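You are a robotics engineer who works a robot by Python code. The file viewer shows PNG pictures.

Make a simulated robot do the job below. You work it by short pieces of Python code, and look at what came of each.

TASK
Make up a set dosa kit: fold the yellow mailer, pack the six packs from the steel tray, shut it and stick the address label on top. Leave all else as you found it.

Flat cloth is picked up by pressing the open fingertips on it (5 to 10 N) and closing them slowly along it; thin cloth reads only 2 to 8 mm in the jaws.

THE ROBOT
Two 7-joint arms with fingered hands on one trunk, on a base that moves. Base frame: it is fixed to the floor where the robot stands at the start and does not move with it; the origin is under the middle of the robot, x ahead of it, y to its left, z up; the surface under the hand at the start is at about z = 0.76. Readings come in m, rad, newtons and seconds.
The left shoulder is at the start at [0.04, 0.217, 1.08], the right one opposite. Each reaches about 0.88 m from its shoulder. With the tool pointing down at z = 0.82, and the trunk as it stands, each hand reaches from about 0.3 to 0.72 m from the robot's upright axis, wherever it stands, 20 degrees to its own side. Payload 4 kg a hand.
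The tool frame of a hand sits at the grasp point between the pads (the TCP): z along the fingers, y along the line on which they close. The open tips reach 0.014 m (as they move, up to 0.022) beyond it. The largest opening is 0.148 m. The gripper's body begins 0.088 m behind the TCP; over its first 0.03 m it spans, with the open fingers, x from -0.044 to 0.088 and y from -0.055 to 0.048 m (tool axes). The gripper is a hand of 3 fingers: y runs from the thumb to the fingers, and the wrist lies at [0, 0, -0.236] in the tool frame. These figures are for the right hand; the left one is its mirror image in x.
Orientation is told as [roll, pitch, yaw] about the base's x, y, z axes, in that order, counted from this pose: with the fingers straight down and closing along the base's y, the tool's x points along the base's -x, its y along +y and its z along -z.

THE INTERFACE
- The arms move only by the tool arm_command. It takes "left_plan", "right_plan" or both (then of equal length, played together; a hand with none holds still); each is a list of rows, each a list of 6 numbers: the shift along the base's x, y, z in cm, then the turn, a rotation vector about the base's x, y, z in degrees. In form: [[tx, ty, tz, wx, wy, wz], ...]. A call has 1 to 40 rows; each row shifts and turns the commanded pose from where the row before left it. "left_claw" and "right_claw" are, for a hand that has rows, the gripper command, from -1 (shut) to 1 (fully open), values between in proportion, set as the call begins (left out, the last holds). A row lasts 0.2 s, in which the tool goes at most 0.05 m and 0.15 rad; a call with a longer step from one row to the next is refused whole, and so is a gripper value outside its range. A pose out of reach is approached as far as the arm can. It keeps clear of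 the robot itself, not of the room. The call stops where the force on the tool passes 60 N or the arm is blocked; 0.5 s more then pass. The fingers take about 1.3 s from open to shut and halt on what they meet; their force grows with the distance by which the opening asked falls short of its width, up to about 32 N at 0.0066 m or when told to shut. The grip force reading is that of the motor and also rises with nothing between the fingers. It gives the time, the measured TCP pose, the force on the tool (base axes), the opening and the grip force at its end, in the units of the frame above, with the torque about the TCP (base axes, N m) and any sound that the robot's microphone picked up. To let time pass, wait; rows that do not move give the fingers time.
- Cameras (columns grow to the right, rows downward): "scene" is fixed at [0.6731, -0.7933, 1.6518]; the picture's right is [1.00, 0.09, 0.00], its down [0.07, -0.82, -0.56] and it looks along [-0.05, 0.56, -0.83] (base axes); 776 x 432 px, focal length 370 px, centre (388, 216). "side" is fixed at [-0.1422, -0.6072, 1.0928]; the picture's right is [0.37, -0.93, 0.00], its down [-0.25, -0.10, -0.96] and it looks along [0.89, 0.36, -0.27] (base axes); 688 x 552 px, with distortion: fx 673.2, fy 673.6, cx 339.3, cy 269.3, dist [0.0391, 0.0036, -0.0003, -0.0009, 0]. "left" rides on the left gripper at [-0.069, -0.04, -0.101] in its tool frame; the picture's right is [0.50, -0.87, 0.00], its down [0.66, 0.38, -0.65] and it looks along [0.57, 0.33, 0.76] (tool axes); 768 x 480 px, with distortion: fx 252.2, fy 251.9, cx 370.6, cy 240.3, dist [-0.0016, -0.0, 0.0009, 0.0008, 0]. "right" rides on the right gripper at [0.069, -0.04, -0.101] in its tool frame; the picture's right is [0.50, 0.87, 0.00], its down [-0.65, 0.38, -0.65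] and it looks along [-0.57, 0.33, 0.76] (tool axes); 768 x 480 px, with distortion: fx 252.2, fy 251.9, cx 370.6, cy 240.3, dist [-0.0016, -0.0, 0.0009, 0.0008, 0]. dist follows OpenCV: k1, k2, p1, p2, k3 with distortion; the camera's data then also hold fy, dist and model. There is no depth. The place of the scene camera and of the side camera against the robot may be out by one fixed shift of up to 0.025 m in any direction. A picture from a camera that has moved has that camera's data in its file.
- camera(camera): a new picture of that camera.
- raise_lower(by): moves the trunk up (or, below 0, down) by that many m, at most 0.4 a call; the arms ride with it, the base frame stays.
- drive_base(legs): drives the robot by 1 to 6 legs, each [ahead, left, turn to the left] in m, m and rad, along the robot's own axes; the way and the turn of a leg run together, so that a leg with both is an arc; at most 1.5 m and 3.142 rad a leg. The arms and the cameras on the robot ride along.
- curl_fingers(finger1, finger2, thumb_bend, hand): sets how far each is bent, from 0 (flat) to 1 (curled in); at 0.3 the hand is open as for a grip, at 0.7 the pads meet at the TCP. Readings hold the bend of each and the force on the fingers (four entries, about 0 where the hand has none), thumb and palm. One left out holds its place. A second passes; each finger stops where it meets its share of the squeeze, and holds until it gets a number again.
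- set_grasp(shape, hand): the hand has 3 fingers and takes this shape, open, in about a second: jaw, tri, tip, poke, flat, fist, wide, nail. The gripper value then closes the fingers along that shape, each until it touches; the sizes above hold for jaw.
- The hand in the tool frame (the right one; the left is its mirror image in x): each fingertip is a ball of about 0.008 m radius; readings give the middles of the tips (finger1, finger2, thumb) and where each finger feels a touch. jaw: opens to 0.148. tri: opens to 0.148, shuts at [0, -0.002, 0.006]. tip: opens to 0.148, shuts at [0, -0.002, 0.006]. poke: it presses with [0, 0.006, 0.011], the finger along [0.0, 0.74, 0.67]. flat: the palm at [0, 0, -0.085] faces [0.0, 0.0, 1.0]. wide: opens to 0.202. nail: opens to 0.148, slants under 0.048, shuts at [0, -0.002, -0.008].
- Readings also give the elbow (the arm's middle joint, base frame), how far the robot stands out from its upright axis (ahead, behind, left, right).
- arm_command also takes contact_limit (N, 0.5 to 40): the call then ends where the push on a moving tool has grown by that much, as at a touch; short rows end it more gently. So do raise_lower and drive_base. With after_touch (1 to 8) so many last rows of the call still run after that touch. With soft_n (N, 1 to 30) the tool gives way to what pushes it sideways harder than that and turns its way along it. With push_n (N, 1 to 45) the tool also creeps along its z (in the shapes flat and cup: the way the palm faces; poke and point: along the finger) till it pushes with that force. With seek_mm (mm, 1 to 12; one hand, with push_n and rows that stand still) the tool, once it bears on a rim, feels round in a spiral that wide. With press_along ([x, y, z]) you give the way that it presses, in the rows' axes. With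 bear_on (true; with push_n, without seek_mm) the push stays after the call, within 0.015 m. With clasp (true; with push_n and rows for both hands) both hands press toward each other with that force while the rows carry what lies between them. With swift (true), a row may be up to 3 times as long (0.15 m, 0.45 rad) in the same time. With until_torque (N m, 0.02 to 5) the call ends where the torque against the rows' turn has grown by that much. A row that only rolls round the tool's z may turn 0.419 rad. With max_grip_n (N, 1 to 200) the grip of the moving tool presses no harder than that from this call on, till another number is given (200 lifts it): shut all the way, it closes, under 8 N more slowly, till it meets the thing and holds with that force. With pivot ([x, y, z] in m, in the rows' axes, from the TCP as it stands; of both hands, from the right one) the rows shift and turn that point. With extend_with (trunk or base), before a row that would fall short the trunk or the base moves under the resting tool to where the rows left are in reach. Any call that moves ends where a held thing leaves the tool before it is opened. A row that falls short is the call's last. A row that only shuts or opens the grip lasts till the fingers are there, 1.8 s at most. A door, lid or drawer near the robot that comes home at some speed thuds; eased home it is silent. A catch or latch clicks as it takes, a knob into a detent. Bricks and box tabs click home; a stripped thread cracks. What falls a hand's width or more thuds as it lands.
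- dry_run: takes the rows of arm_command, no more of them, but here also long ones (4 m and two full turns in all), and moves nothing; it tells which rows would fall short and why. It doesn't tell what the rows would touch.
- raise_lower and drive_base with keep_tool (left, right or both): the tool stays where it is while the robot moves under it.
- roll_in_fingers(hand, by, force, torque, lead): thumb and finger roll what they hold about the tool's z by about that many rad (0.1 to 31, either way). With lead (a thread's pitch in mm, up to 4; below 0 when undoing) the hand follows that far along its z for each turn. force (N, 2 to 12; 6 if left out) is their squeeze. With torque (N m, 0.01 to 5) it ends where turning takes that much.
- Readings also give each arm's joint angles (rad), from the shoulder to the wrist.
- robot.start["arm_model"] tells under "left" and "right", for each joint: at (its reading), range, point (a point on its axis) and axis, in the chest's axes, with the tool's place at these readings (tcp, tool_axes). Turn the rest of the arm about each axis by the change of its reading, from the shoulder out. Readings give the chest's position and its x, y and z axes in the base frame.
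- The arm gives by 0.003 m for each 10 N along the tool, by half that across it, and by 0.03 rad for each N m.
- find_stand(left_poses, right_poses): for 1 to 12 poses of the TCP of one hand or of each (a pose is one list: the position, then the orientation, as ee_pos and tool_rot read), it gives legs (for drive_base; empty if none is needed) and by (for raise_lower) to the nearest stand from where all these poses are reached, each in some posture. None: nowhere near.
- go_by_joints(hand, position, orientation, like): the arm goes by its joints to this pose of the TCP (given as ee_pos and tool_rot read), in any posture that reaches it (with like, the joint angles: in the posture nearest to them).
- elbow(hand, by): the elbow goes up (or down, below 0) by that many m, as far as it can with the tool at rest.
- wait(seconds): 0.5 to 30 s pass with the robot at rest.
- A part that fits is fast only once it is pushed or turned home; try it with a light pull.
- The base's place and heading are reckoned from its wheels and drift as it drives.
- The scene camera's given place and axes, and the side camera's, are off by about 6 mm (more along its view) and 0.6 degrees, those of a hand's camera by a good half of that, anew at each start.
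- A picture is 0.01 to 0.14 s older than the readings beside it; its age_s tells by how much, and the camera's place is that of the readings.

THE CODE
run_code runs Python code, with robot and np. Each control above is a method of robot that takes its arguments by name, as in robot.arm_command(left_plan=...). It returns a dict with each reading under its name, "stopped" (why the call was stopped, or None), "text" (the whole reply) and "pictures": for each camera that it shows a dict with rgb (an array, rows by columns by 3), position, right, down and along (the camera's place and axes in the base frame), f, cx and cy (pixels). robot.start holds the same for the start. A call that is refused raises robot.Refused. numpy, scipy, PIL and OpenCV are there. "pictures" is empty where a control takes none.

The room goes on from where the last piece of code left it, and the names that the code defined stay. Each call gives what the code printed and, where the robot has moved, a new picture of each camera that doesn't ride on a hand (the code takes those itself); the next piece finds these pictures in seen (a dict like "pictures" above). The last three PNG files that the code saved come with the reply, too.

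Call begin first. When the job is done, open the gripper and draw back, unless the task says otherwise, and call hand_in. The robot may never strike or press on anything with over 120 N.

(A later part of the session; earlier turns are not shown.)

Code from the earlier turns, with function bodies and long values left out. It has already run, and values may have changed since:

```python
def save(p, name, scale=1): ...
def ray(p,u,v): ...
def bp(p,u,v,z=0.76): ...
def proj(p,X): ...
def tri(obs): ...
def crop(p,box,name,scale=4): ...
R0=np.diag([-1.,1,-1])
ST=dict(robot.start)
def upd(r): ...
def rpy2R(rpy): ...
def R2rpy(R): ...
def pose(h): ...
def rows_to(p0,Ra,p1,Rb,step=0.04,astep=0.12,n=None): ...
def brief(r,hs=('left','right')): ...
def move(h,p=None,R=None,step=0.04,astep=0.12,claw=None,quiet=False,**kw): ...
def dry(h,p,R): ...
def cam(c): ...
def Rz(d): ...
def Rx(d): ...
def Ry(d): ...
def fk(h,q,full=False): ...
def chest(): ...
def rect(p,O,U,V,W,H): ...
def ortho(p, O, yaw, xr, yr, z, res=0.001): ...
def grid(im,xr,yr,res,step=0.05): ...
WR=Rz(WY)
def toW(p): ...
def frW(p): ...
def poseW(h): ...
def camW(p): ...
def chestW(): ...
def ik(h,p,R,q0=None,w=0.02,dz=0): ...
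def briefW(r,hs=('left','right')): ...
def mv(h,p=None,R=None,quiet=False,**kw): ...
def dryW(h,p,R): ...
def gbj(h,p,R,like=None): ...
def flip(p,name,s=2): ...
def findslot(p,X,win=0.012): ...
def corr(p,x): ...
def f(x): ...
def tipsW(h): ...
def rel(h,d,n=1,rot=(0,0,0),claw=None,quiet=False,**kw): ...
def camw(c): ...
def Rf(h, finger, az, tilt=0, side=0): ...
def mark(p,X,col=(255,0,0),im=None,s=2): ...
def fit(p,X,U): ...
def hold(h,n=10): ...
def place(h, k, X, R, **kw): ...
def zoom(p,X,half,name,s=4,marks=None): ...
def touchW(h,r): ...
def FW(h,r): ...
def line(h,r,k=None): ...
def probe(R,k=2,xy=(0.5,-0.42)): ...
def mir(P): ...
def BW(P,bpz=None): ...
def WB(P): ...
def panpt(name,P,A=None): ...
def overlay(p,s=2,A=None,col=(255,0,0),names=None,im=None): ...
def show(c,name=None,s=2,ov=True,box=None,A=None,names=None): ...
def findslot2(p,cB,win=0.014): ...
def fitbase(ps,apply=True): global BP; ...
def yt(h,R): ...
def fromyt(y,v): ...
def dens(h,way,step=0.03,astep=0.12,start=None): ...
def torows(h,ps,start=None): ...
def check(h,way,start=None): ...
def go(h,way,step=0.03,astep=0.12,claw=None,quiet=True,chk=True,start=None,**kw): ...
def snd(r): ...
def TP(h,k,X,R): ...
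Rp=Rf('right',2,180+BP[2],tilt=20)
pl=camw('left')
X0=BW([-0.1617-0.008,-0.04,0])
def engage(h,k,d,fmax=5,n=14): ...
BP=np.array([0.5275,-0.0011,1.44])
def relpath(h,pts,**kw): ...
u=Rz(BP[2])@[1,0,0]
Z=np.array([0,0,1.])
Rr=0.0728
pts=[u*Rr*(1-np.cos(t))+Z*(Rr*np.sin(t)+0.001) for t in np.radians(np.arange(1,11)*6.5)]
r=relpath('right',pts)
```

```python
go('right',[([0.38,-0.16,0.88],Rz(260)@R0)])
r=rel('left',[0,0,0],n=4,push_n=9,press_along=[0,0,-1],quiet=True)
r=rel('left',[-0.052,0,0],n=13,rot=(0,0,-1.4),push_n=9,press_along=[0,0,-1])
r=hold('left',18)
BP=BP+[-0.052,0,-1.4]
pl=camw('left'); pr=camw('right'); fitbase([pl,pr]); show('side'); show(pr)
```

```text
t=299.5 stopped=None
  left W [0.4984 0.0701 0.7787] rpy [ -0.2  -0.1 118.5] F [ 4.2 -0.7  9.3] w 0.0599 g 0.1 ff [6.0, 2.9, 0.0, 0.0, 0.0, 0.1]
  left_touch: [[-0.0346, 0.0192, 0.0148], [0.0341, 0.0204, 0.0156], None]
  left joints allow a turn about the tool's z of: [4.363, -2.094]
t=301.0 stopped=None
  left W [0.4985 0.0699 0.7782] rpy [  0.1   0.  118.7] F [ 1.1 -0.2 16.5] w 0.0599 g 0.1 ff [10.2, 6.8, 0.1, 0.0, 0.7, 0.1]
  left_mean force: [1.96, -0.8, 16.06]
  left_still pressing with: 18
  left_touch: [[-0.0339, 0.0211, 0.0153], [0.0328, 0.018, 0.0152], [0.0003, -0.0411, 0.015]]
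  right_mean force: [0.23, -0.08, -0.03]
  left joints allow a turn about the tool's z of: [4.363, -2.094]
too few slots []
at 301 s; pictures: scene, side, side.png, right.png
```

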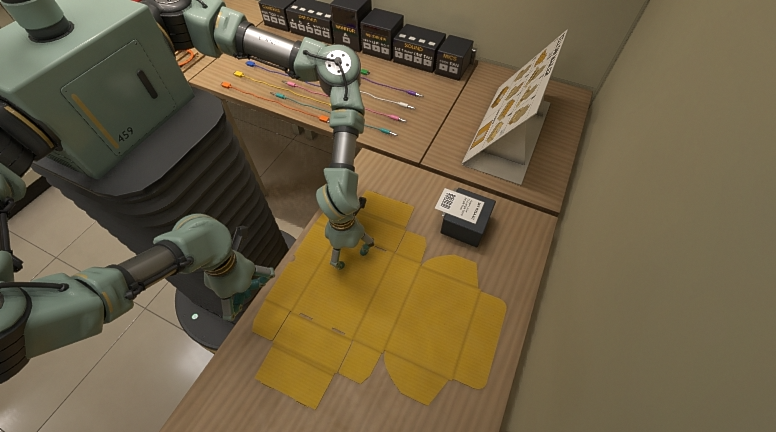

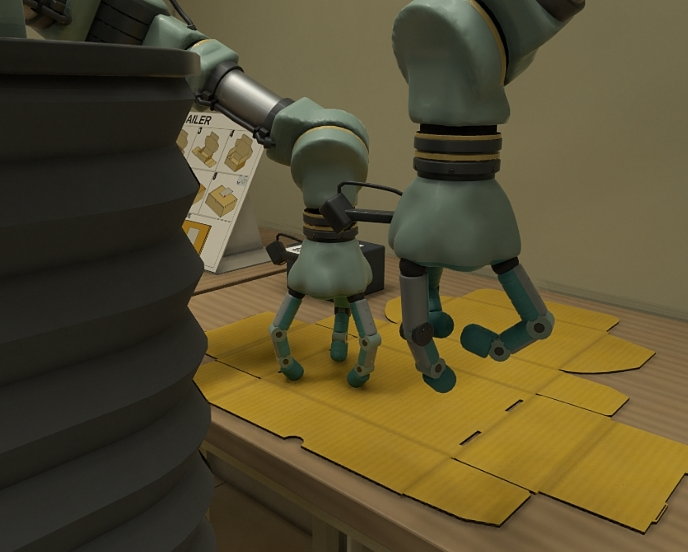

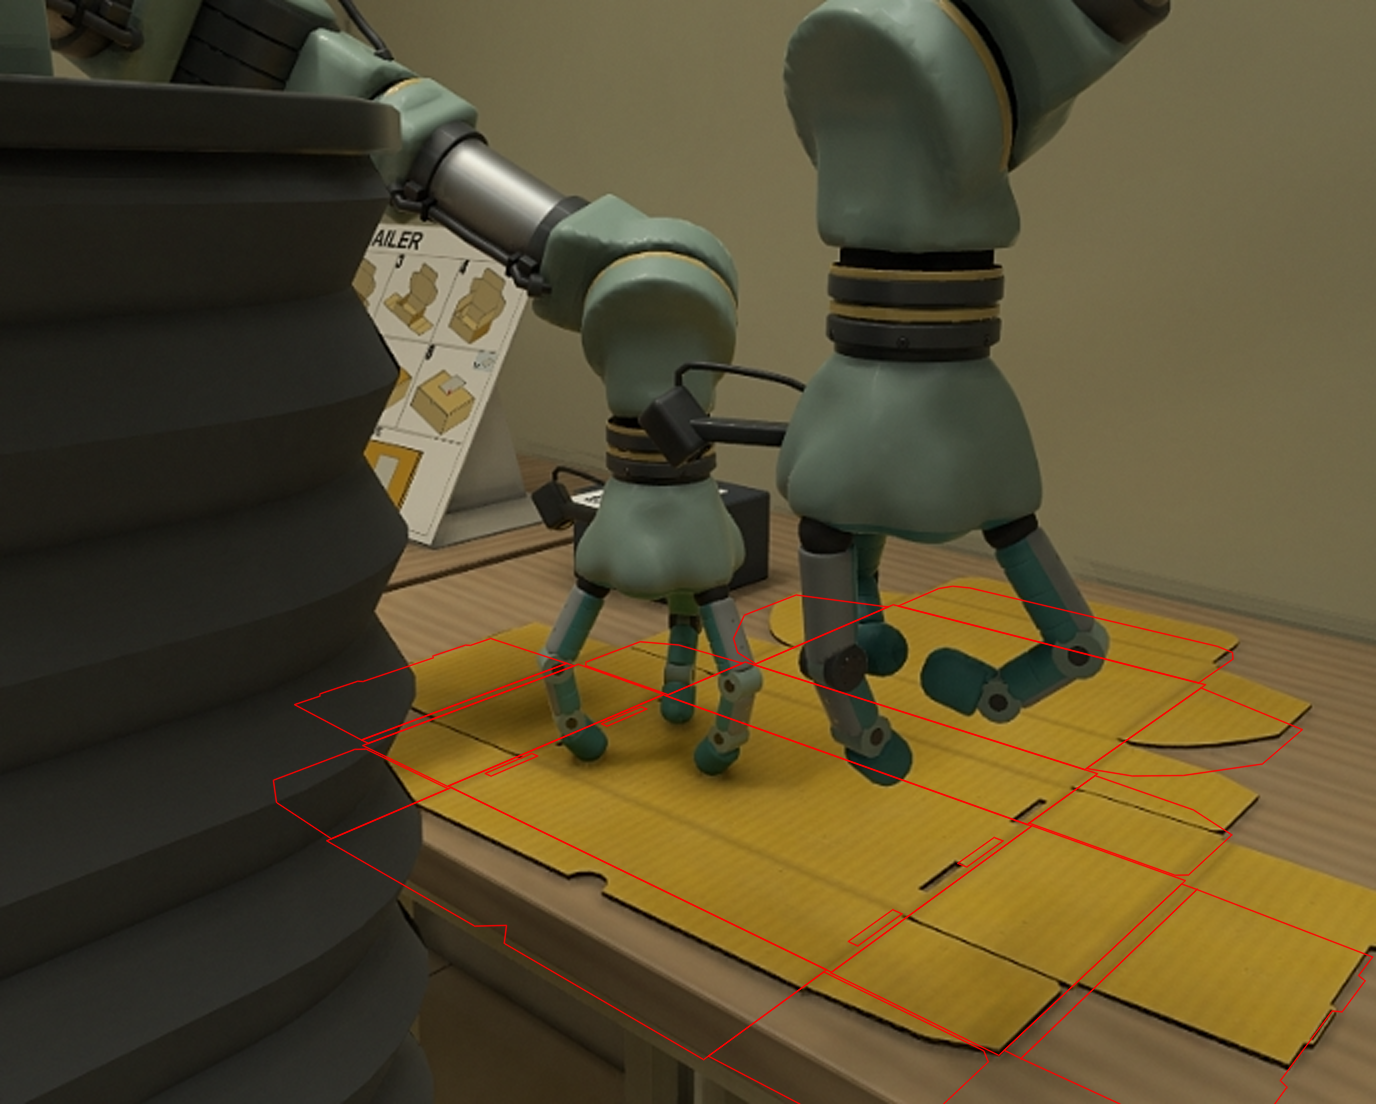

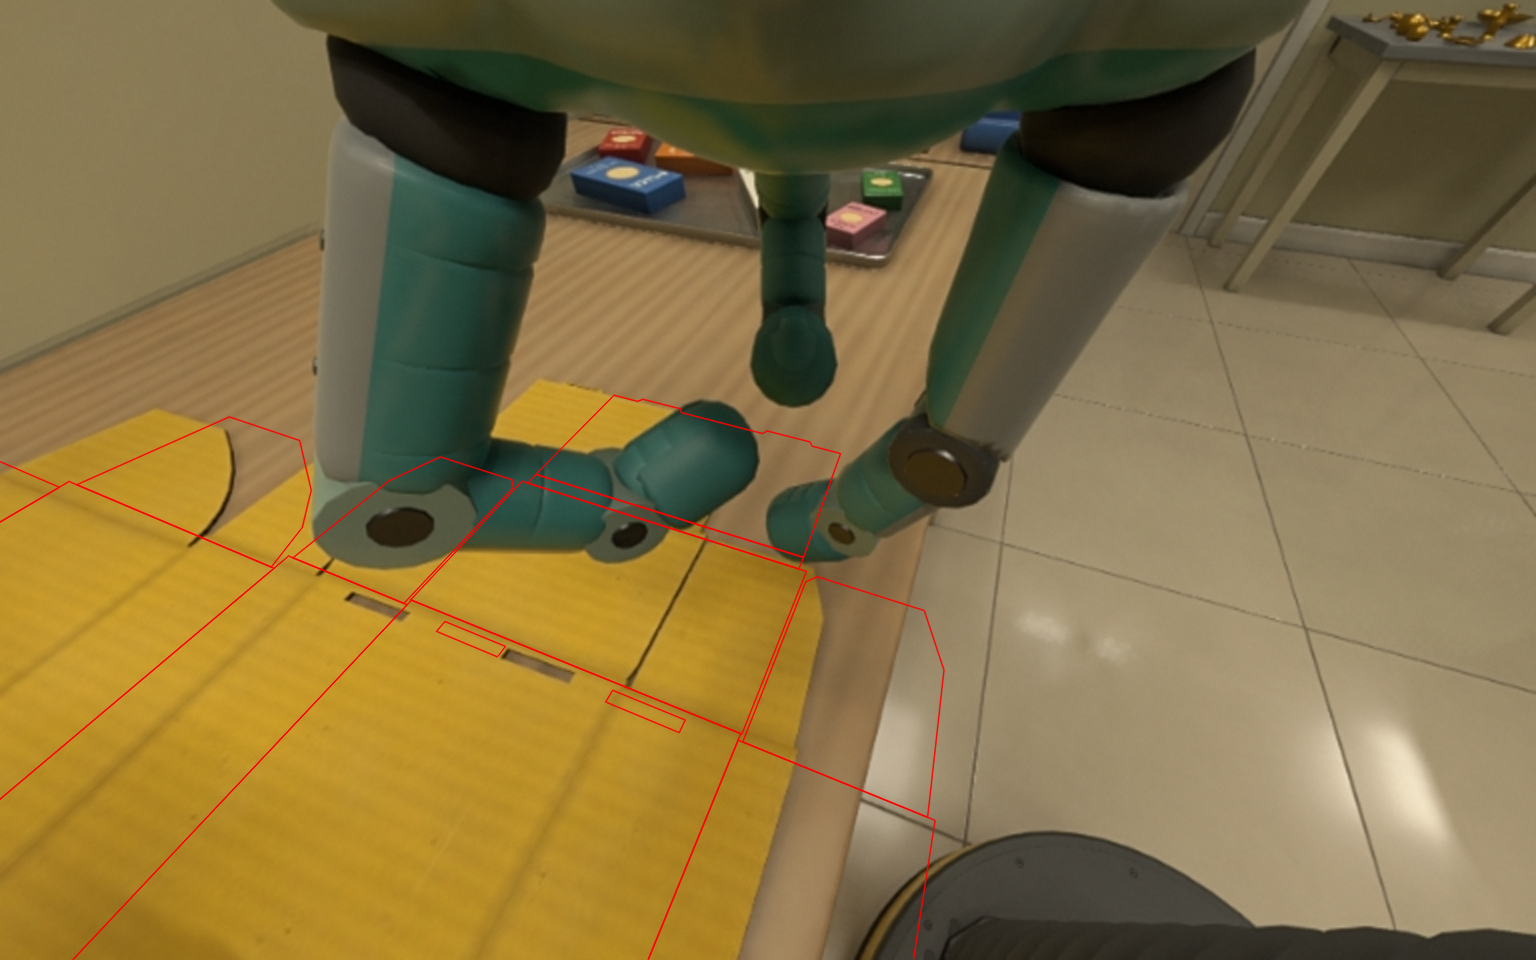

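```python
BP=np.array([0.5275,-0.0011,1.44])
rel('left',[0,0,0.025],n=2,quiet=True)
go('right',[([0.38,-0.25,0.9],None)])
go('left',[([0.56,0.0,0.80],Rz(120)@R0)],claw=1)
rel('left',[0,0,0],n=2,quiet=True)
rel('left',[0,0,-0.03],n=15,contact_limit=3,quiet=True)
r=rel('left',[0,0,0],n=4,push_n=9,press_along=[0,0,-1],quiet=True); line('left',r)
r=rel('left',[-0.02,0,0],n=6,push_n=9,press_along=[0,0,-1]); line('left',r)
show('side')
```

```text
tip [[0.4877, 0.0411, 0.7688], [0.56, -0.0828, 0.7683], [0.6307, 0.0396, 0.7678]] F [-0.7 -0.3  6.3] ff [4.1, 1.9, 2.8, 0.0] touch [[0.4874, 0.0411, 0.7627], [0.5604, -0.0831, 0.7625], [0.6319, 0.04, 0.7621]]  []
t=313.4 stopped=None
  left W [0.5431 0.0013 0.7757] rpy [  0.    0.1 120. ] F [3.2 0.2 8.6] w 0.1465 g 0.1 ff [5.0, 2.1, 0.0, 0.0, 1.1, 0.0]
  left_touch: [[-0.071, 0.0406, 0.0117], [0.0709, 0.0415, 0.0127], [-0.0002, -0.0808, 0.0118]]
  left joints allow a turn about the tool's z of: [4.189, -2.094]
tip [[0.4727, 0.0424, 0.7702], [0.543, -0.0808, 0.7691], [0.6138, 0.0419, 0.7701]] F [3.2 0.2 8.6] ff [5.0, 2.1, 1.1, 0.0] touch [[0.4725, 0.0425, 0.7639], [0.5426, -0.0809, 0.7631], [0.613, 0.0418, 0.7639]]  []
at 313 s; pictures: scene, side, side.png
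```

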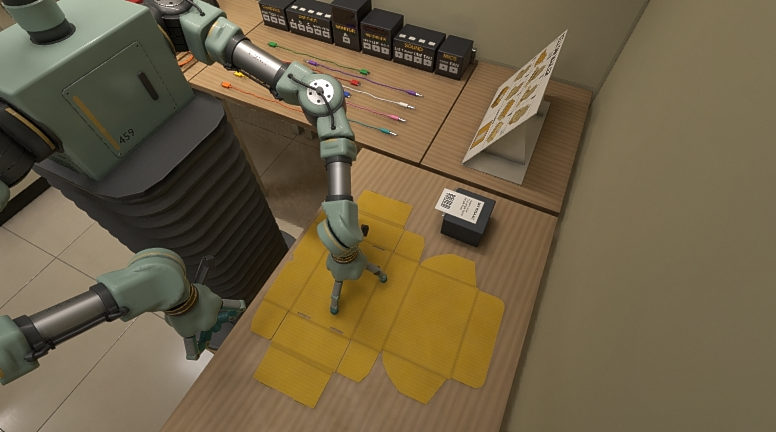

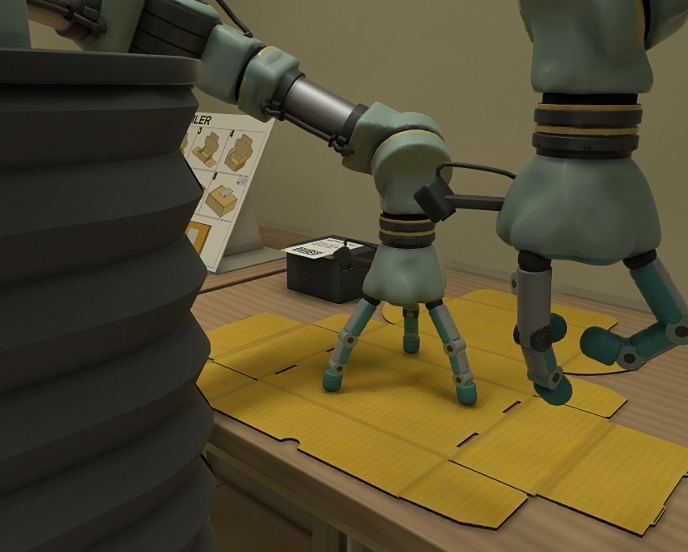

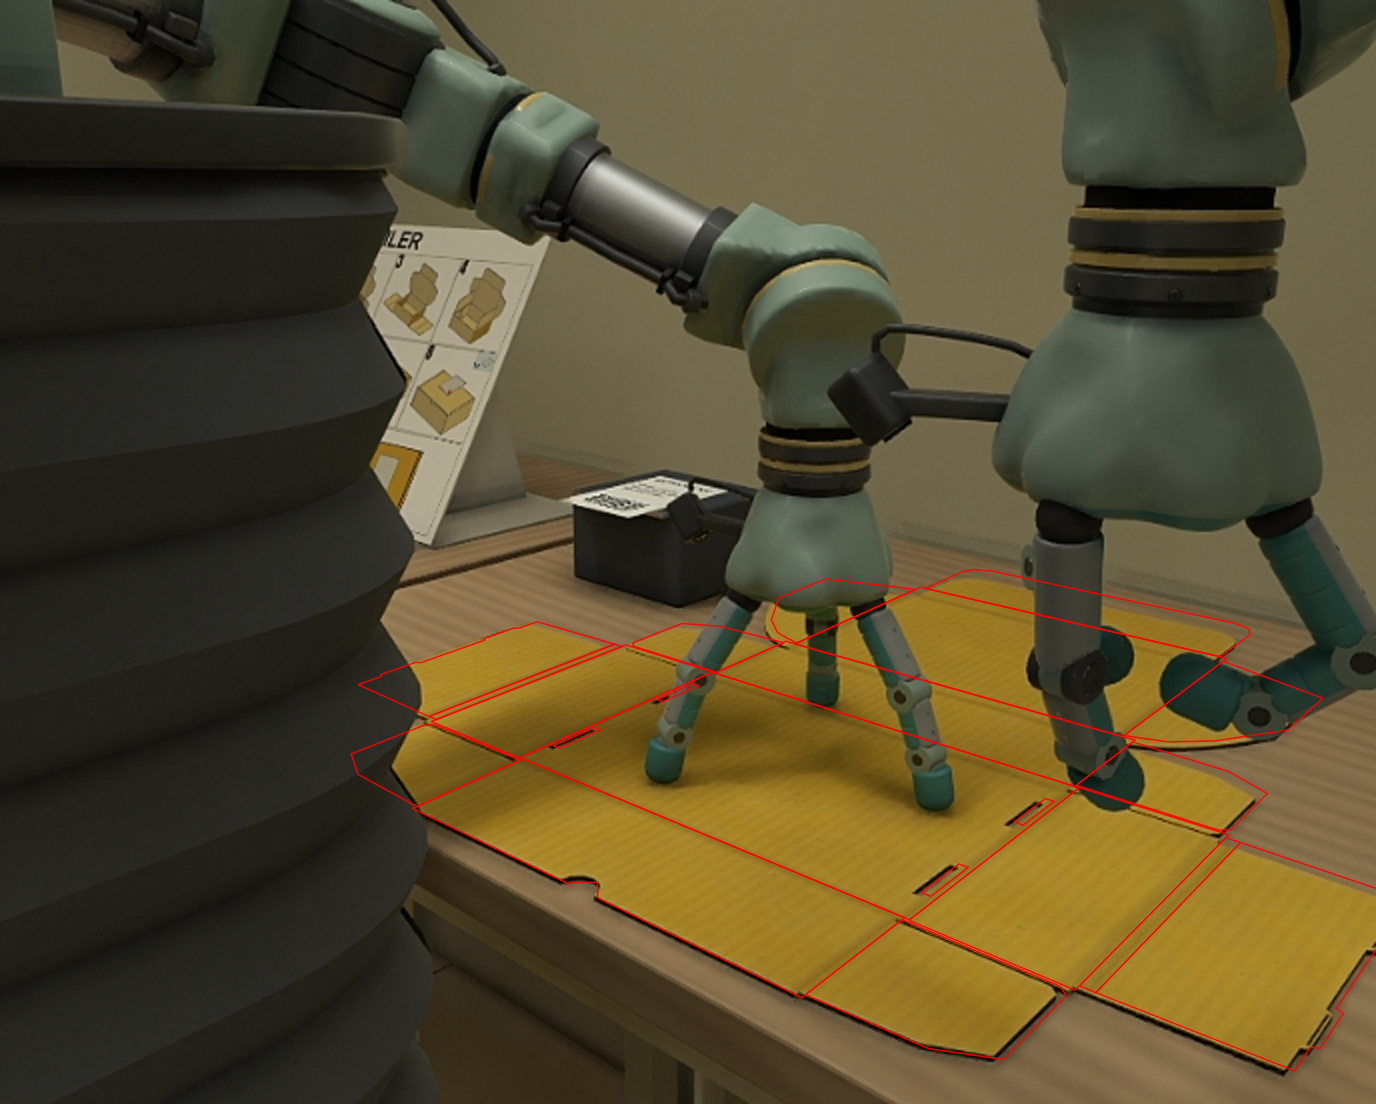

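```python
rel('left',[0,0,0.04],n=2,quiet=True)
pl=camw('left'); fitbase([pl])
r=upd(robot.set_grasp(shape='jaw',hand='right'))
def go2(wl,wr,step=0.03,astep=0.12,chk=True,**kw):
    a=torows('left',dens('left',wl,step,astep)); b=torows('right',dens('right',wr,step,astep))
    n=max(len(a),len(b)); a+=[[0.]*6]*(n-len(a)); b+=[[0.]*6]*(n-len(b))
    for i in range(0,n,40):
        if chk:
            t=robot.dry_run(left_plan=a[i:i+40],right_plan=b[i:i+40])['text']
            if 'every row' not in t: raise Exception(t)
        r=upd(robot.arm_command(left_plan=a[i:i+40],right_plan=b[i:i+40],**kw)); snd(r)
        if r['stopped']: print('STOP',r['stopped']); break
    return r
def rel2(dl,dr,n=1,**kw):
    r=upd(robot.arm_command(left_plan=[[float(x) for x in np.r_[WR@np.array(dl)*100/n,0,0,0]]]*n,right_plan=[[float(x) for x in np.r_[WR@np.array(dr)*100/n,0,0,0]]]*n,**kw)); snd(r); return r
XL=BW([0.08+0.018,0.245,0.03]);XR=BW([0.08+0.018,-0.245,0.03])
go2([TP('left',2,XL+[-0.02,0,0.03],Rf('left',2,0,6)),TP('left',2,XL,Rf('left',2,0,6))],[([0.45,-0.28,0.88],Rz(100)@R0),TP('right',2,XR,Rf('right',2,0,6))])
print(tipsW('left'),tipsW('right'))
show('side');show('scene',s=4,box=(200,150,550,432))
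```

```text
base [ 0.5211 -0.0024  1.9434] slots [2, 3] res mm 0.4
[[0.4922 0.3173 0.8027]
 [0.4917 0.1759 0.8027]
 [0.614  0.2468 0.7893]] [[ 0.5083 -0.3132  0.8023]
 [ 0.5067 -0.172   0.8021]
 [ 0.6294 -0.2426  0.7897]]
at 322 s; pictures: scene, side, side.png, scene.png
```

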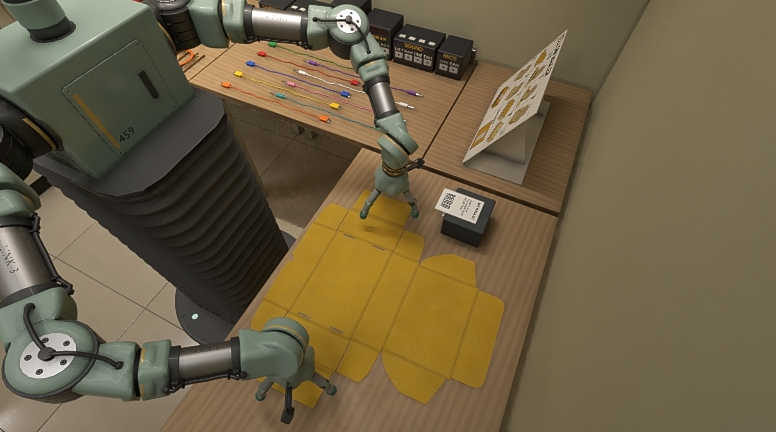

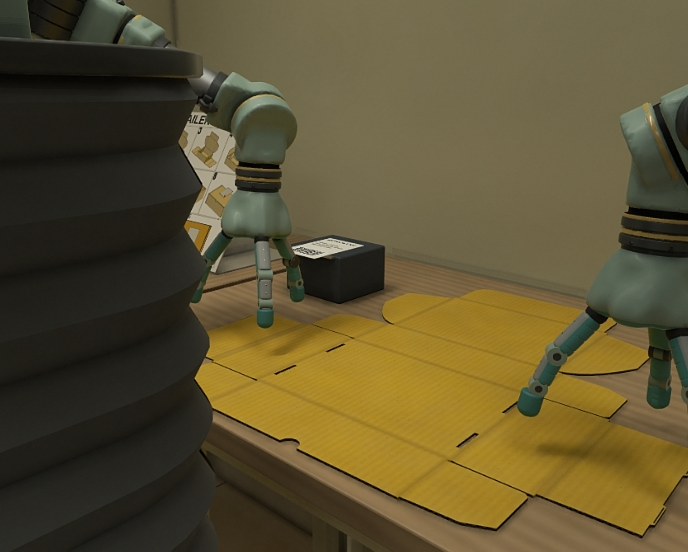

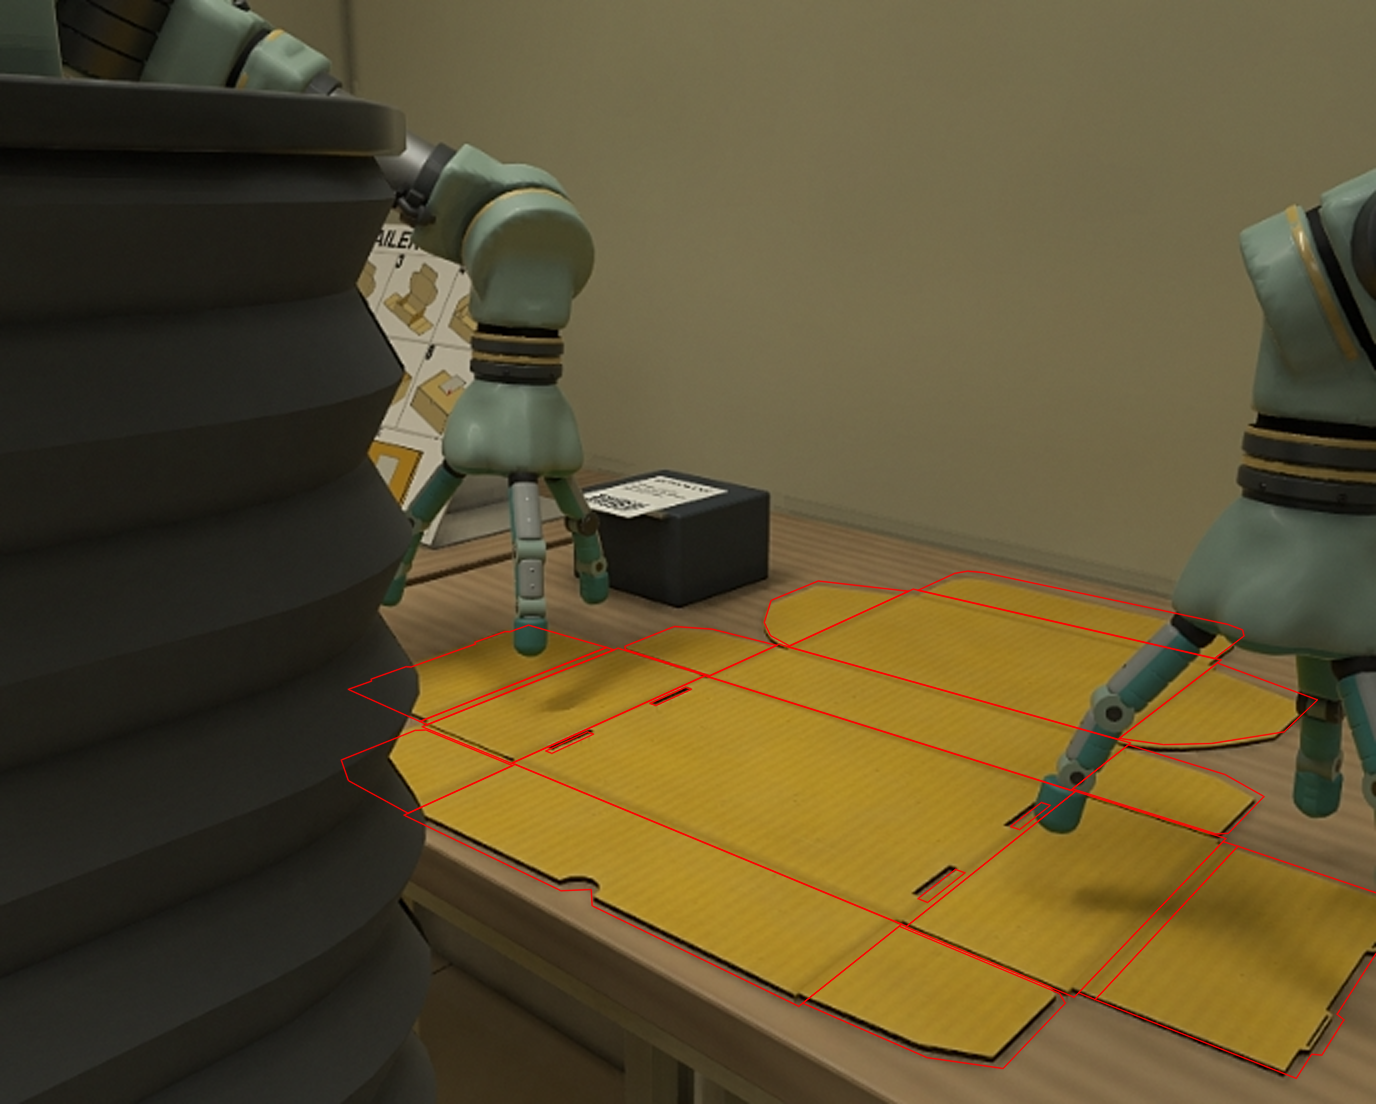

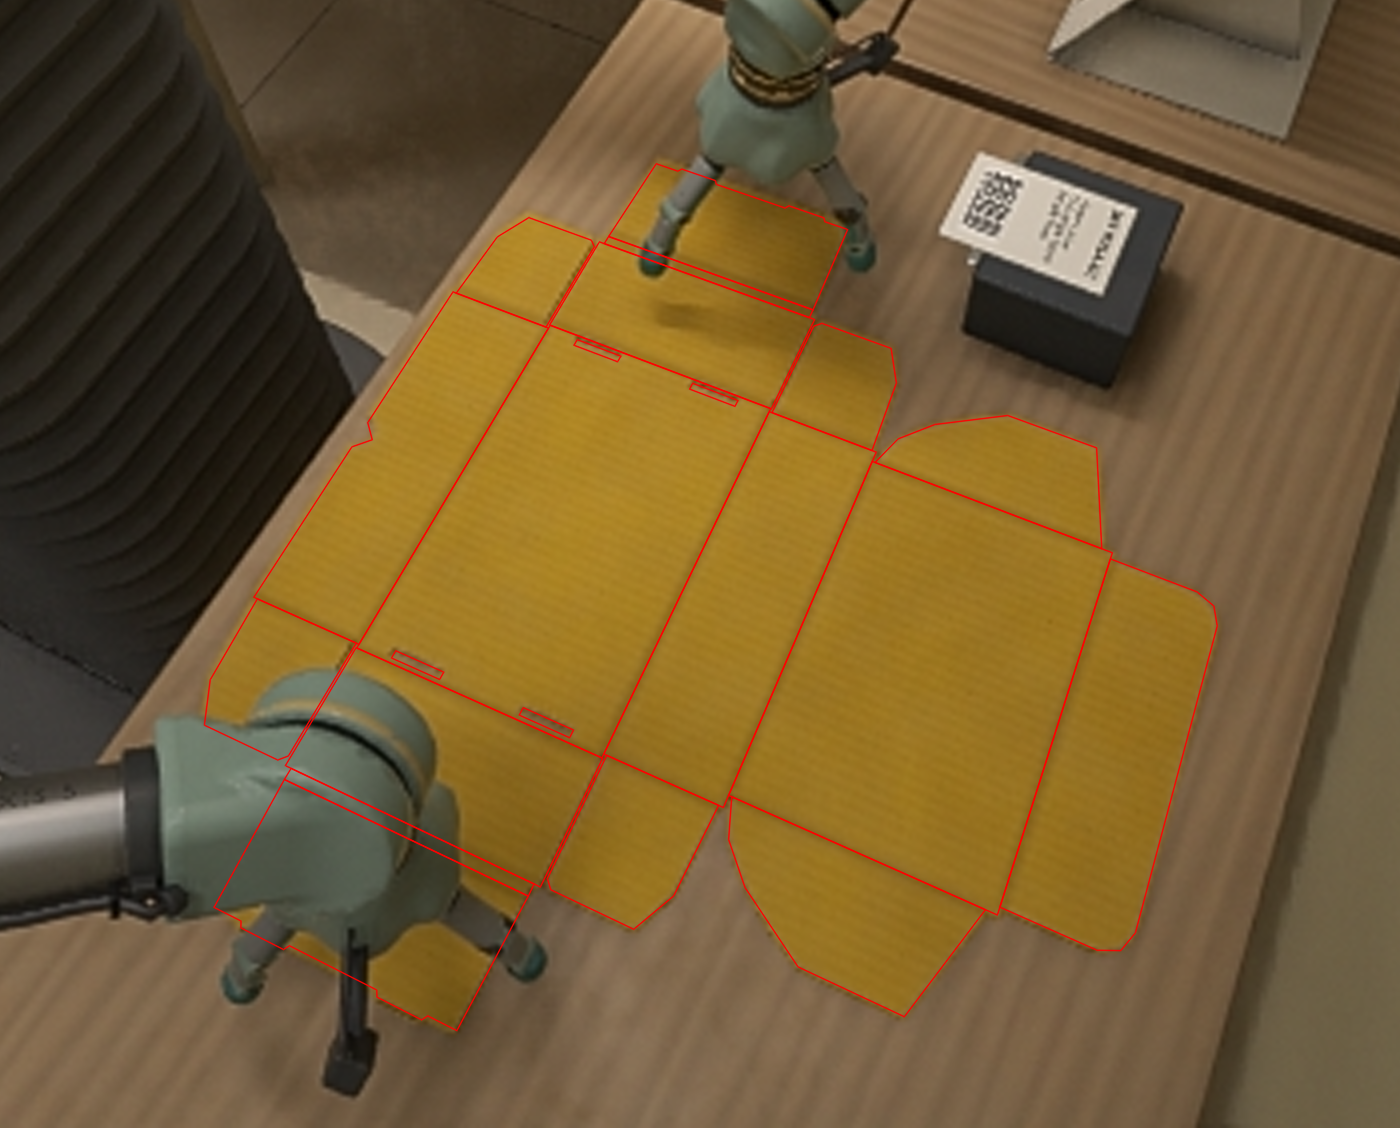

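```python
for h in('left','right'):
    r=rel(h,[0,0,-0.03],n=15,contact_limit=2,quiet=True); line(h,r,2)
dl=[0.560-tipsW('left')[2][0],0,0]; dr=[0.560-tipsW('right')[2][0],0,0]
r=rel2([0,0,0],[0,0,0],n=2,push_n=2,press_along=[0,0,-1])
r=rel2(dl,dr,n=20,push_n=2,press_along=[0,0,-1]); line('left',r,2); line('right',r,2)
r=rel2([0.006,0,0.04],[0.006,0,0.04],n=3)
BP=np.array([0.475,-0.002,0.])
pl=camw('left');pr=camw('right'); fitbase([pl,pr])
show('scene',s=4,box=(200,150,550,432))
```

```text
tip [0.6124 0.2465 0.7659] F [-0.9  0.2  2.2] ff [0.0, 0.0, 1.9, 0.1] touch [None, None, [0.614, 0.2463, 0.7612]] stop []
tip [ 0.6299 -0.2418  0.7669] F [ 0.1 -0.8  1.4] ff [0.0, 0.0, 0.7, 0.0] touch [None, None, [0.6301, -0.2412, 0.7589]] stop []
tip [0.5601 0.2465 0.7672] F [ 1.5 -0.4  4.1] ff [0.0, 0.1, 3.7, 0.0] touch [None, None, [0.5613, 0.2466, 0.7608]]  []
tip [ 0.5597 -0.2448  0.7656] F [ 0.2 -0.5  1.1] ff [0.1, 0.1, 1.6, 0.0] touch [None, None, [0.5573, -0.2432, 0.7589]]  []
base [ 0.4734  0.     -0.2089] slots [0, 1, 2, 3] res mm 1.1
at 336 s; pictures: scene, side, scene.png
```

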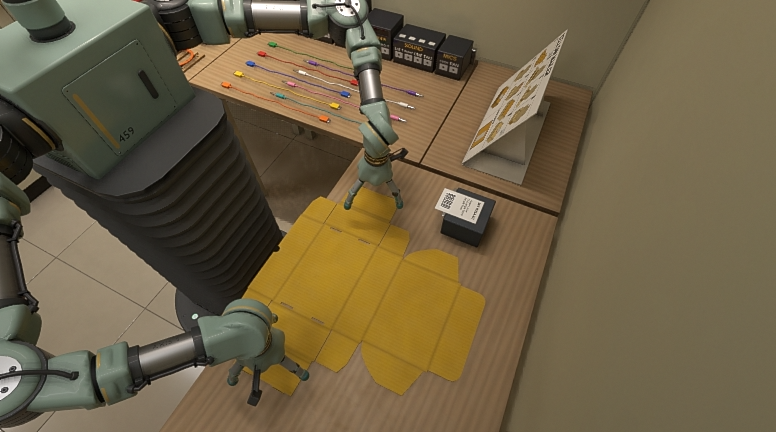

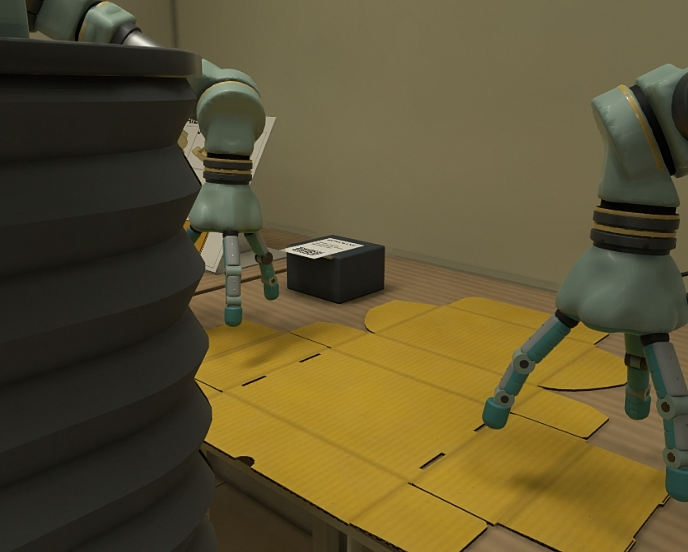

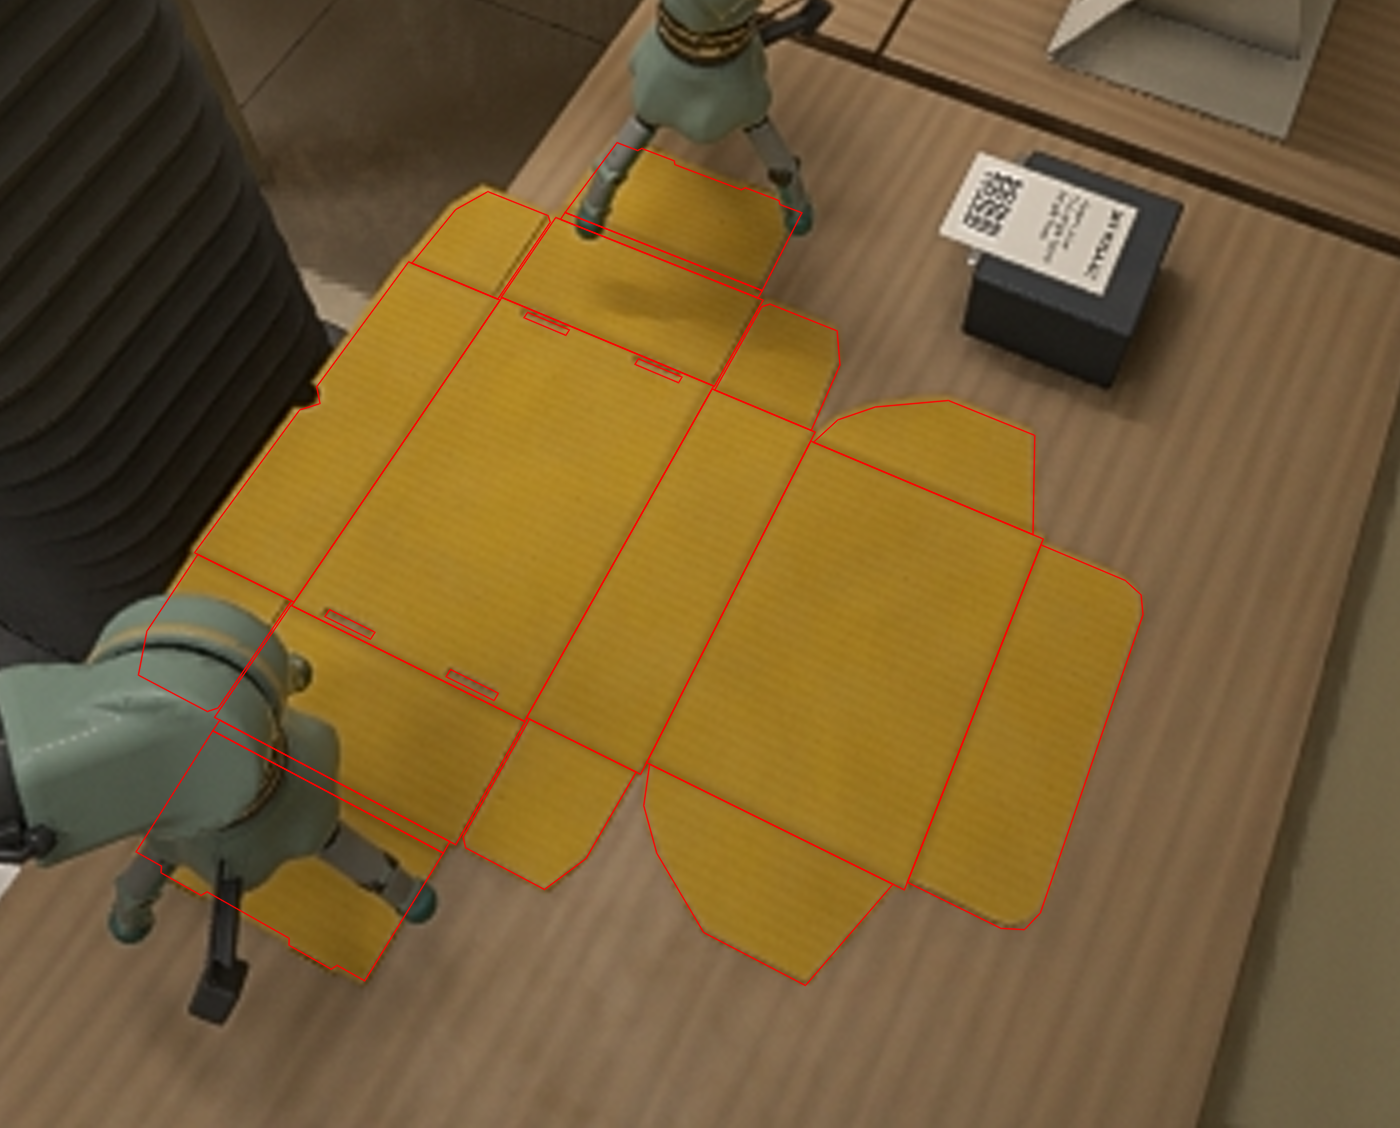

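```python
def holdat(h,XB,R,claw,n=18,zup=0.04):
    X=BW([XB[0],XB[1],0])
    go(h,[(X+[0,0,0.016+zup],R)],claw=claw)
    go(h,[(X+[0,0,0.024],R)])
    rel(h,[0,0,-0.02],n=10,contact_limit=3,quiet=True)
    r=rel(h,[0,0,0],n=6,push_n=n,bear_on=True,press_along=[0,0,-1],quiet=True); line(h,r)
holdat('left',(0.035,0.06),Rz(120)@R0,-0.2)
r=upd(robot.set_grasp(shape='poke',hand='right'))
Rp=Rf('right',2,180,tilt=8)
go('right',[([0.40,-0.2,0.85],Rz(265)@R0),TP('right',2,[0.29,-0.085,0.80],Rp),TP('right',2,[0.29,-0.085,0.742],Rp)],quiet=False)
r=rel('right',[0.031,0,0],n=10,contact_limit=2,quiet=True); line('right',r,2)
print(ST['right_joint angles'])
show('side')
```

```text
tip [[0.4777, 0.0759, 0.7707], [0.5099, 0.0212, 0.7714], [0.5426, 0.0777, 0.7714]] F [-0.8  0.5 14.2] ff [9.7, 5.4, 3.6, 0.0] touch [[0.479, 0.0777, 0.7622], [0.5127, 0.0215, 0.7622], [0.5453, 0.0794, 0.762]]  []
t=352.2 stopped=None
  right W [ 0.2862 -0.088   0.7465] rpy [  7.9   0.1 -90. ] F [-0.1  0.7 -0.4] w 0.0000 g 0.0 ff [0.0, 0.0, 0.1, 0.0, 0.0, 0.0]
  left_still pressing with: 18
  left_touch: [[-0.0337, 0.0172, 0.0147], [0.0331, 0.0179, 0.0152], None]
  right joints allow a turn about the tool's z of: [4.363, -0.349]
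tip [ 0.3172 -0.0872  0.739 ] F [ 0.  -0.1 -0.1] ff [0.0, 0.0, 0.1, 0.1] touch None  []
[1.347, 0.295, -2.293, 2.145, -2.772, 1.37, -1.361]
at 355 s; pictures: scene, side, side.png
```

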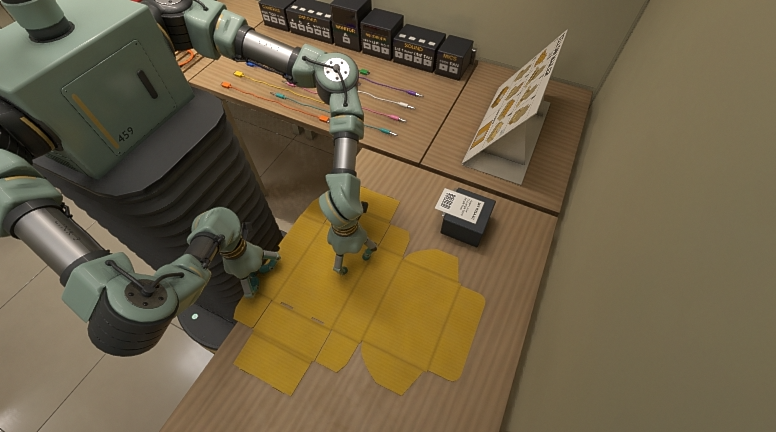

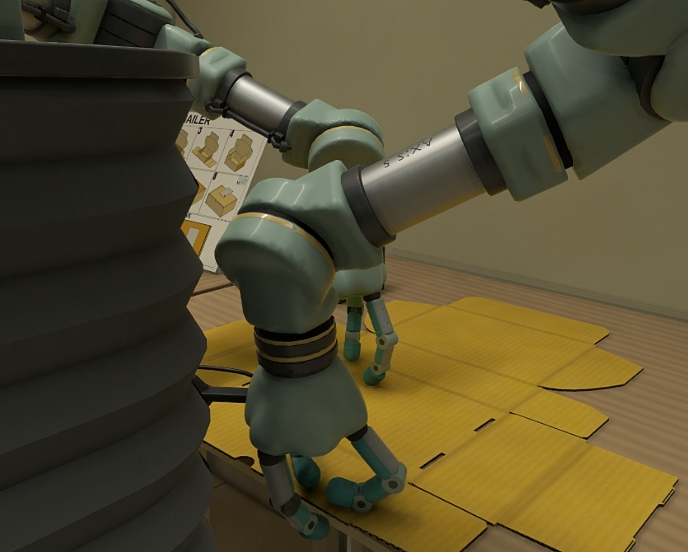

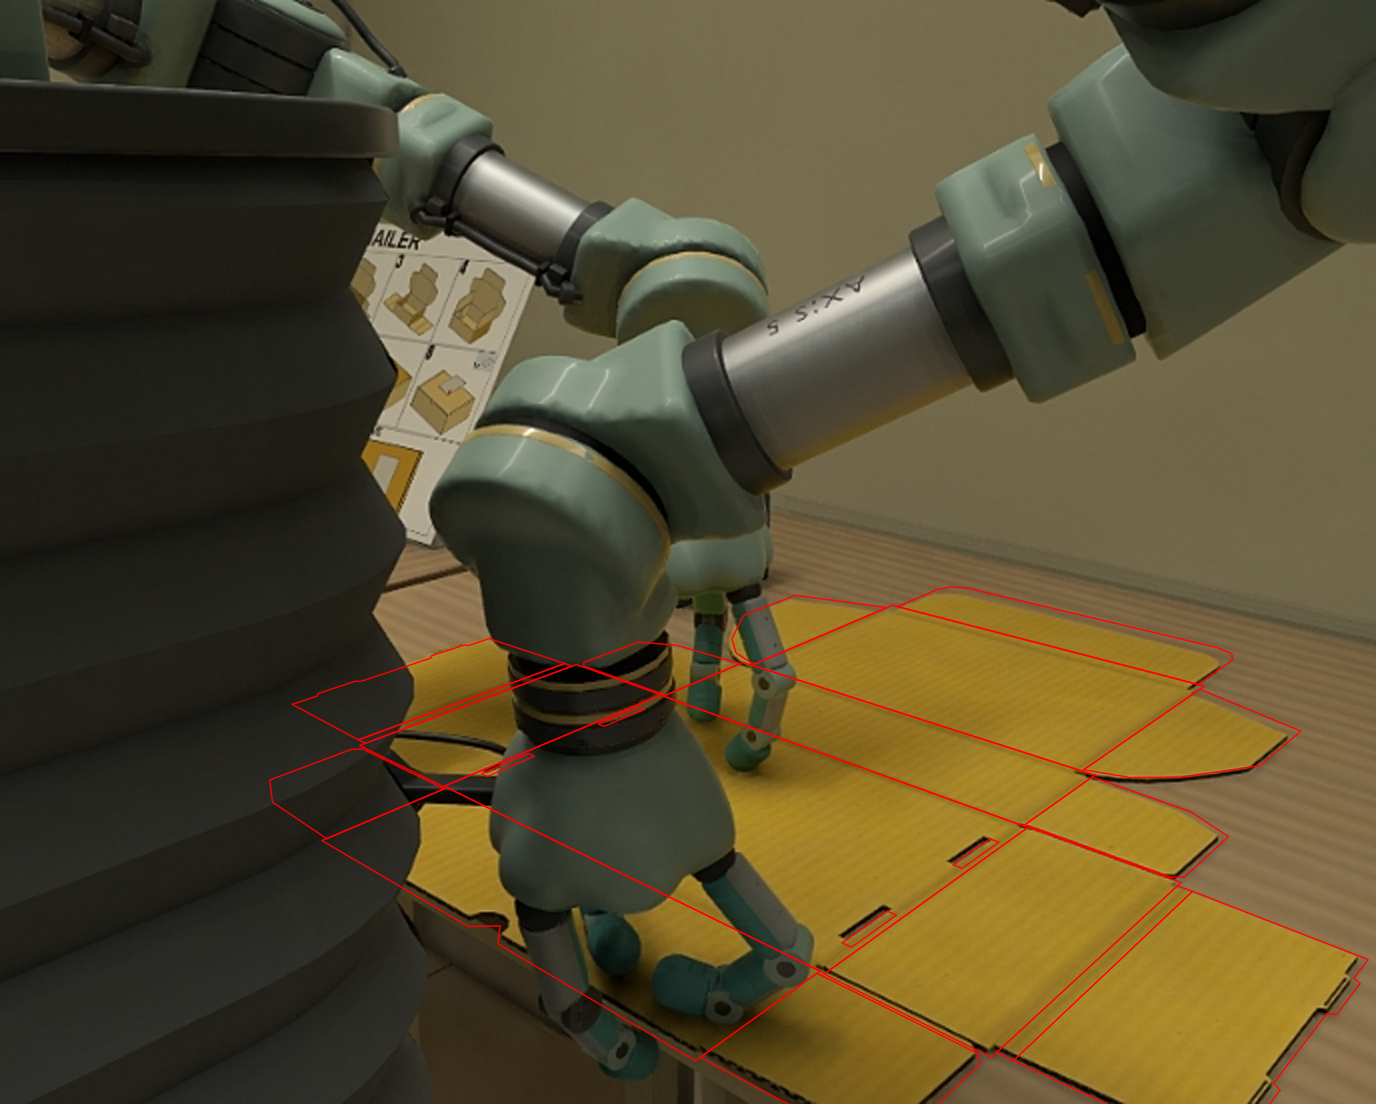

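```python
def wallpt(th,rho,y,d=0.0095,sgn=-1):
    t=np.radians(th)  # front wall sgn=-1, back wall sgn=+1
    return BW([sgn*(0.0845+rho*np.cos(t)+d*np.sin(t)),y,rho*np.sin(t)-d*np.cos(t)])
def tipto(h,k,X,R=None,step=0.01,**kw):
    R=poseW(h)[1] if R is None else R
    return go(h,[TP(h,k,X,R)],step=step,chk=False,**kw)
def still(h,n=3):
    return rel(h,[0,0,0],n=n,quiet=True)
for th in [-5,0,10,20,30,45,60,75,90]:
    r=tipto('right',2,wallpt(th,0.066,-0.085),Rp); r=still('right'); print(th,end=' '); line('right',r,2)
show('side',A=dict(F=90))
```

```text
-5 tip [ 0.3229 -0.0824  0.7458] F [-2.5 -1.  -1.1] ff [0.0, 0.1, 3.0, 0.1] touch [None, None, [0.3104, -0.0824, 0.7627]]  []
0 tip [ 0.325  -0.0852  0.7518] F [-3.2 -0.  -2.1] ff [0.0, 0.1, 3.5, 0.0] touch [None, None, [0.3133, -0.0849, 0.7688]]  []
10 tip [ 0.3245 -0.087   0.7638] F [-0.7  0.7 -3.1] ff [0.0, 0.0, 2.2, 0.0] touch [None, None, [0.3142, -0.0862, 0.7785]]  []
20 tip [ 0.3209 -0.0828  0.7734] F [-0.7 -1.2 -3.9] ff [0.0, 0.1, 3.6, 0.1] touch [None, None, [0.3146, -0.0836, 0.7857]]  []
30 tip [ 0.3272 -0.0836  0.7863] F [-1.8  0.  -3.9] ff [0.1, 0.1, 4.2, 0.1] touch [None, None, [0.3225, -0.0839, 0.7977]]  []
45 tip [ 0.3359 -0.086   0.8003] F [-0.9 -0.4 -4.6] ff [0.1, 0.0, 4.3, 0.0] touch [None, None, [0.3369, -0.0859, 0.8058]]  []
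60 tip [ 0.3462 -0.083   0.8149] F [-1.9 -1.5 -4.3] ff [0.0, 0.0, 4.2, 0.1] touch [None, None, [0.3509, -0.0827, 0.8163]]  []
75 tip [ 0.3619 -0.0846  0.8211] F [-3.6  0.2 -1.9] ff [0.0, 0.1, 3.6, 0.0] touch [None, None, [0.3673, -0.0845, 0.8238]]  []
90 tip [ 0.3812 -0.086   0.8282] F [-3.7 -0.9 -1.3] ff [0.1, 0.0, 3.4, 0.0] touch [None, None, [0.3871, -0.0858, 0.8287]]  []
at 372 s; pictures: scene, side, side.png
```

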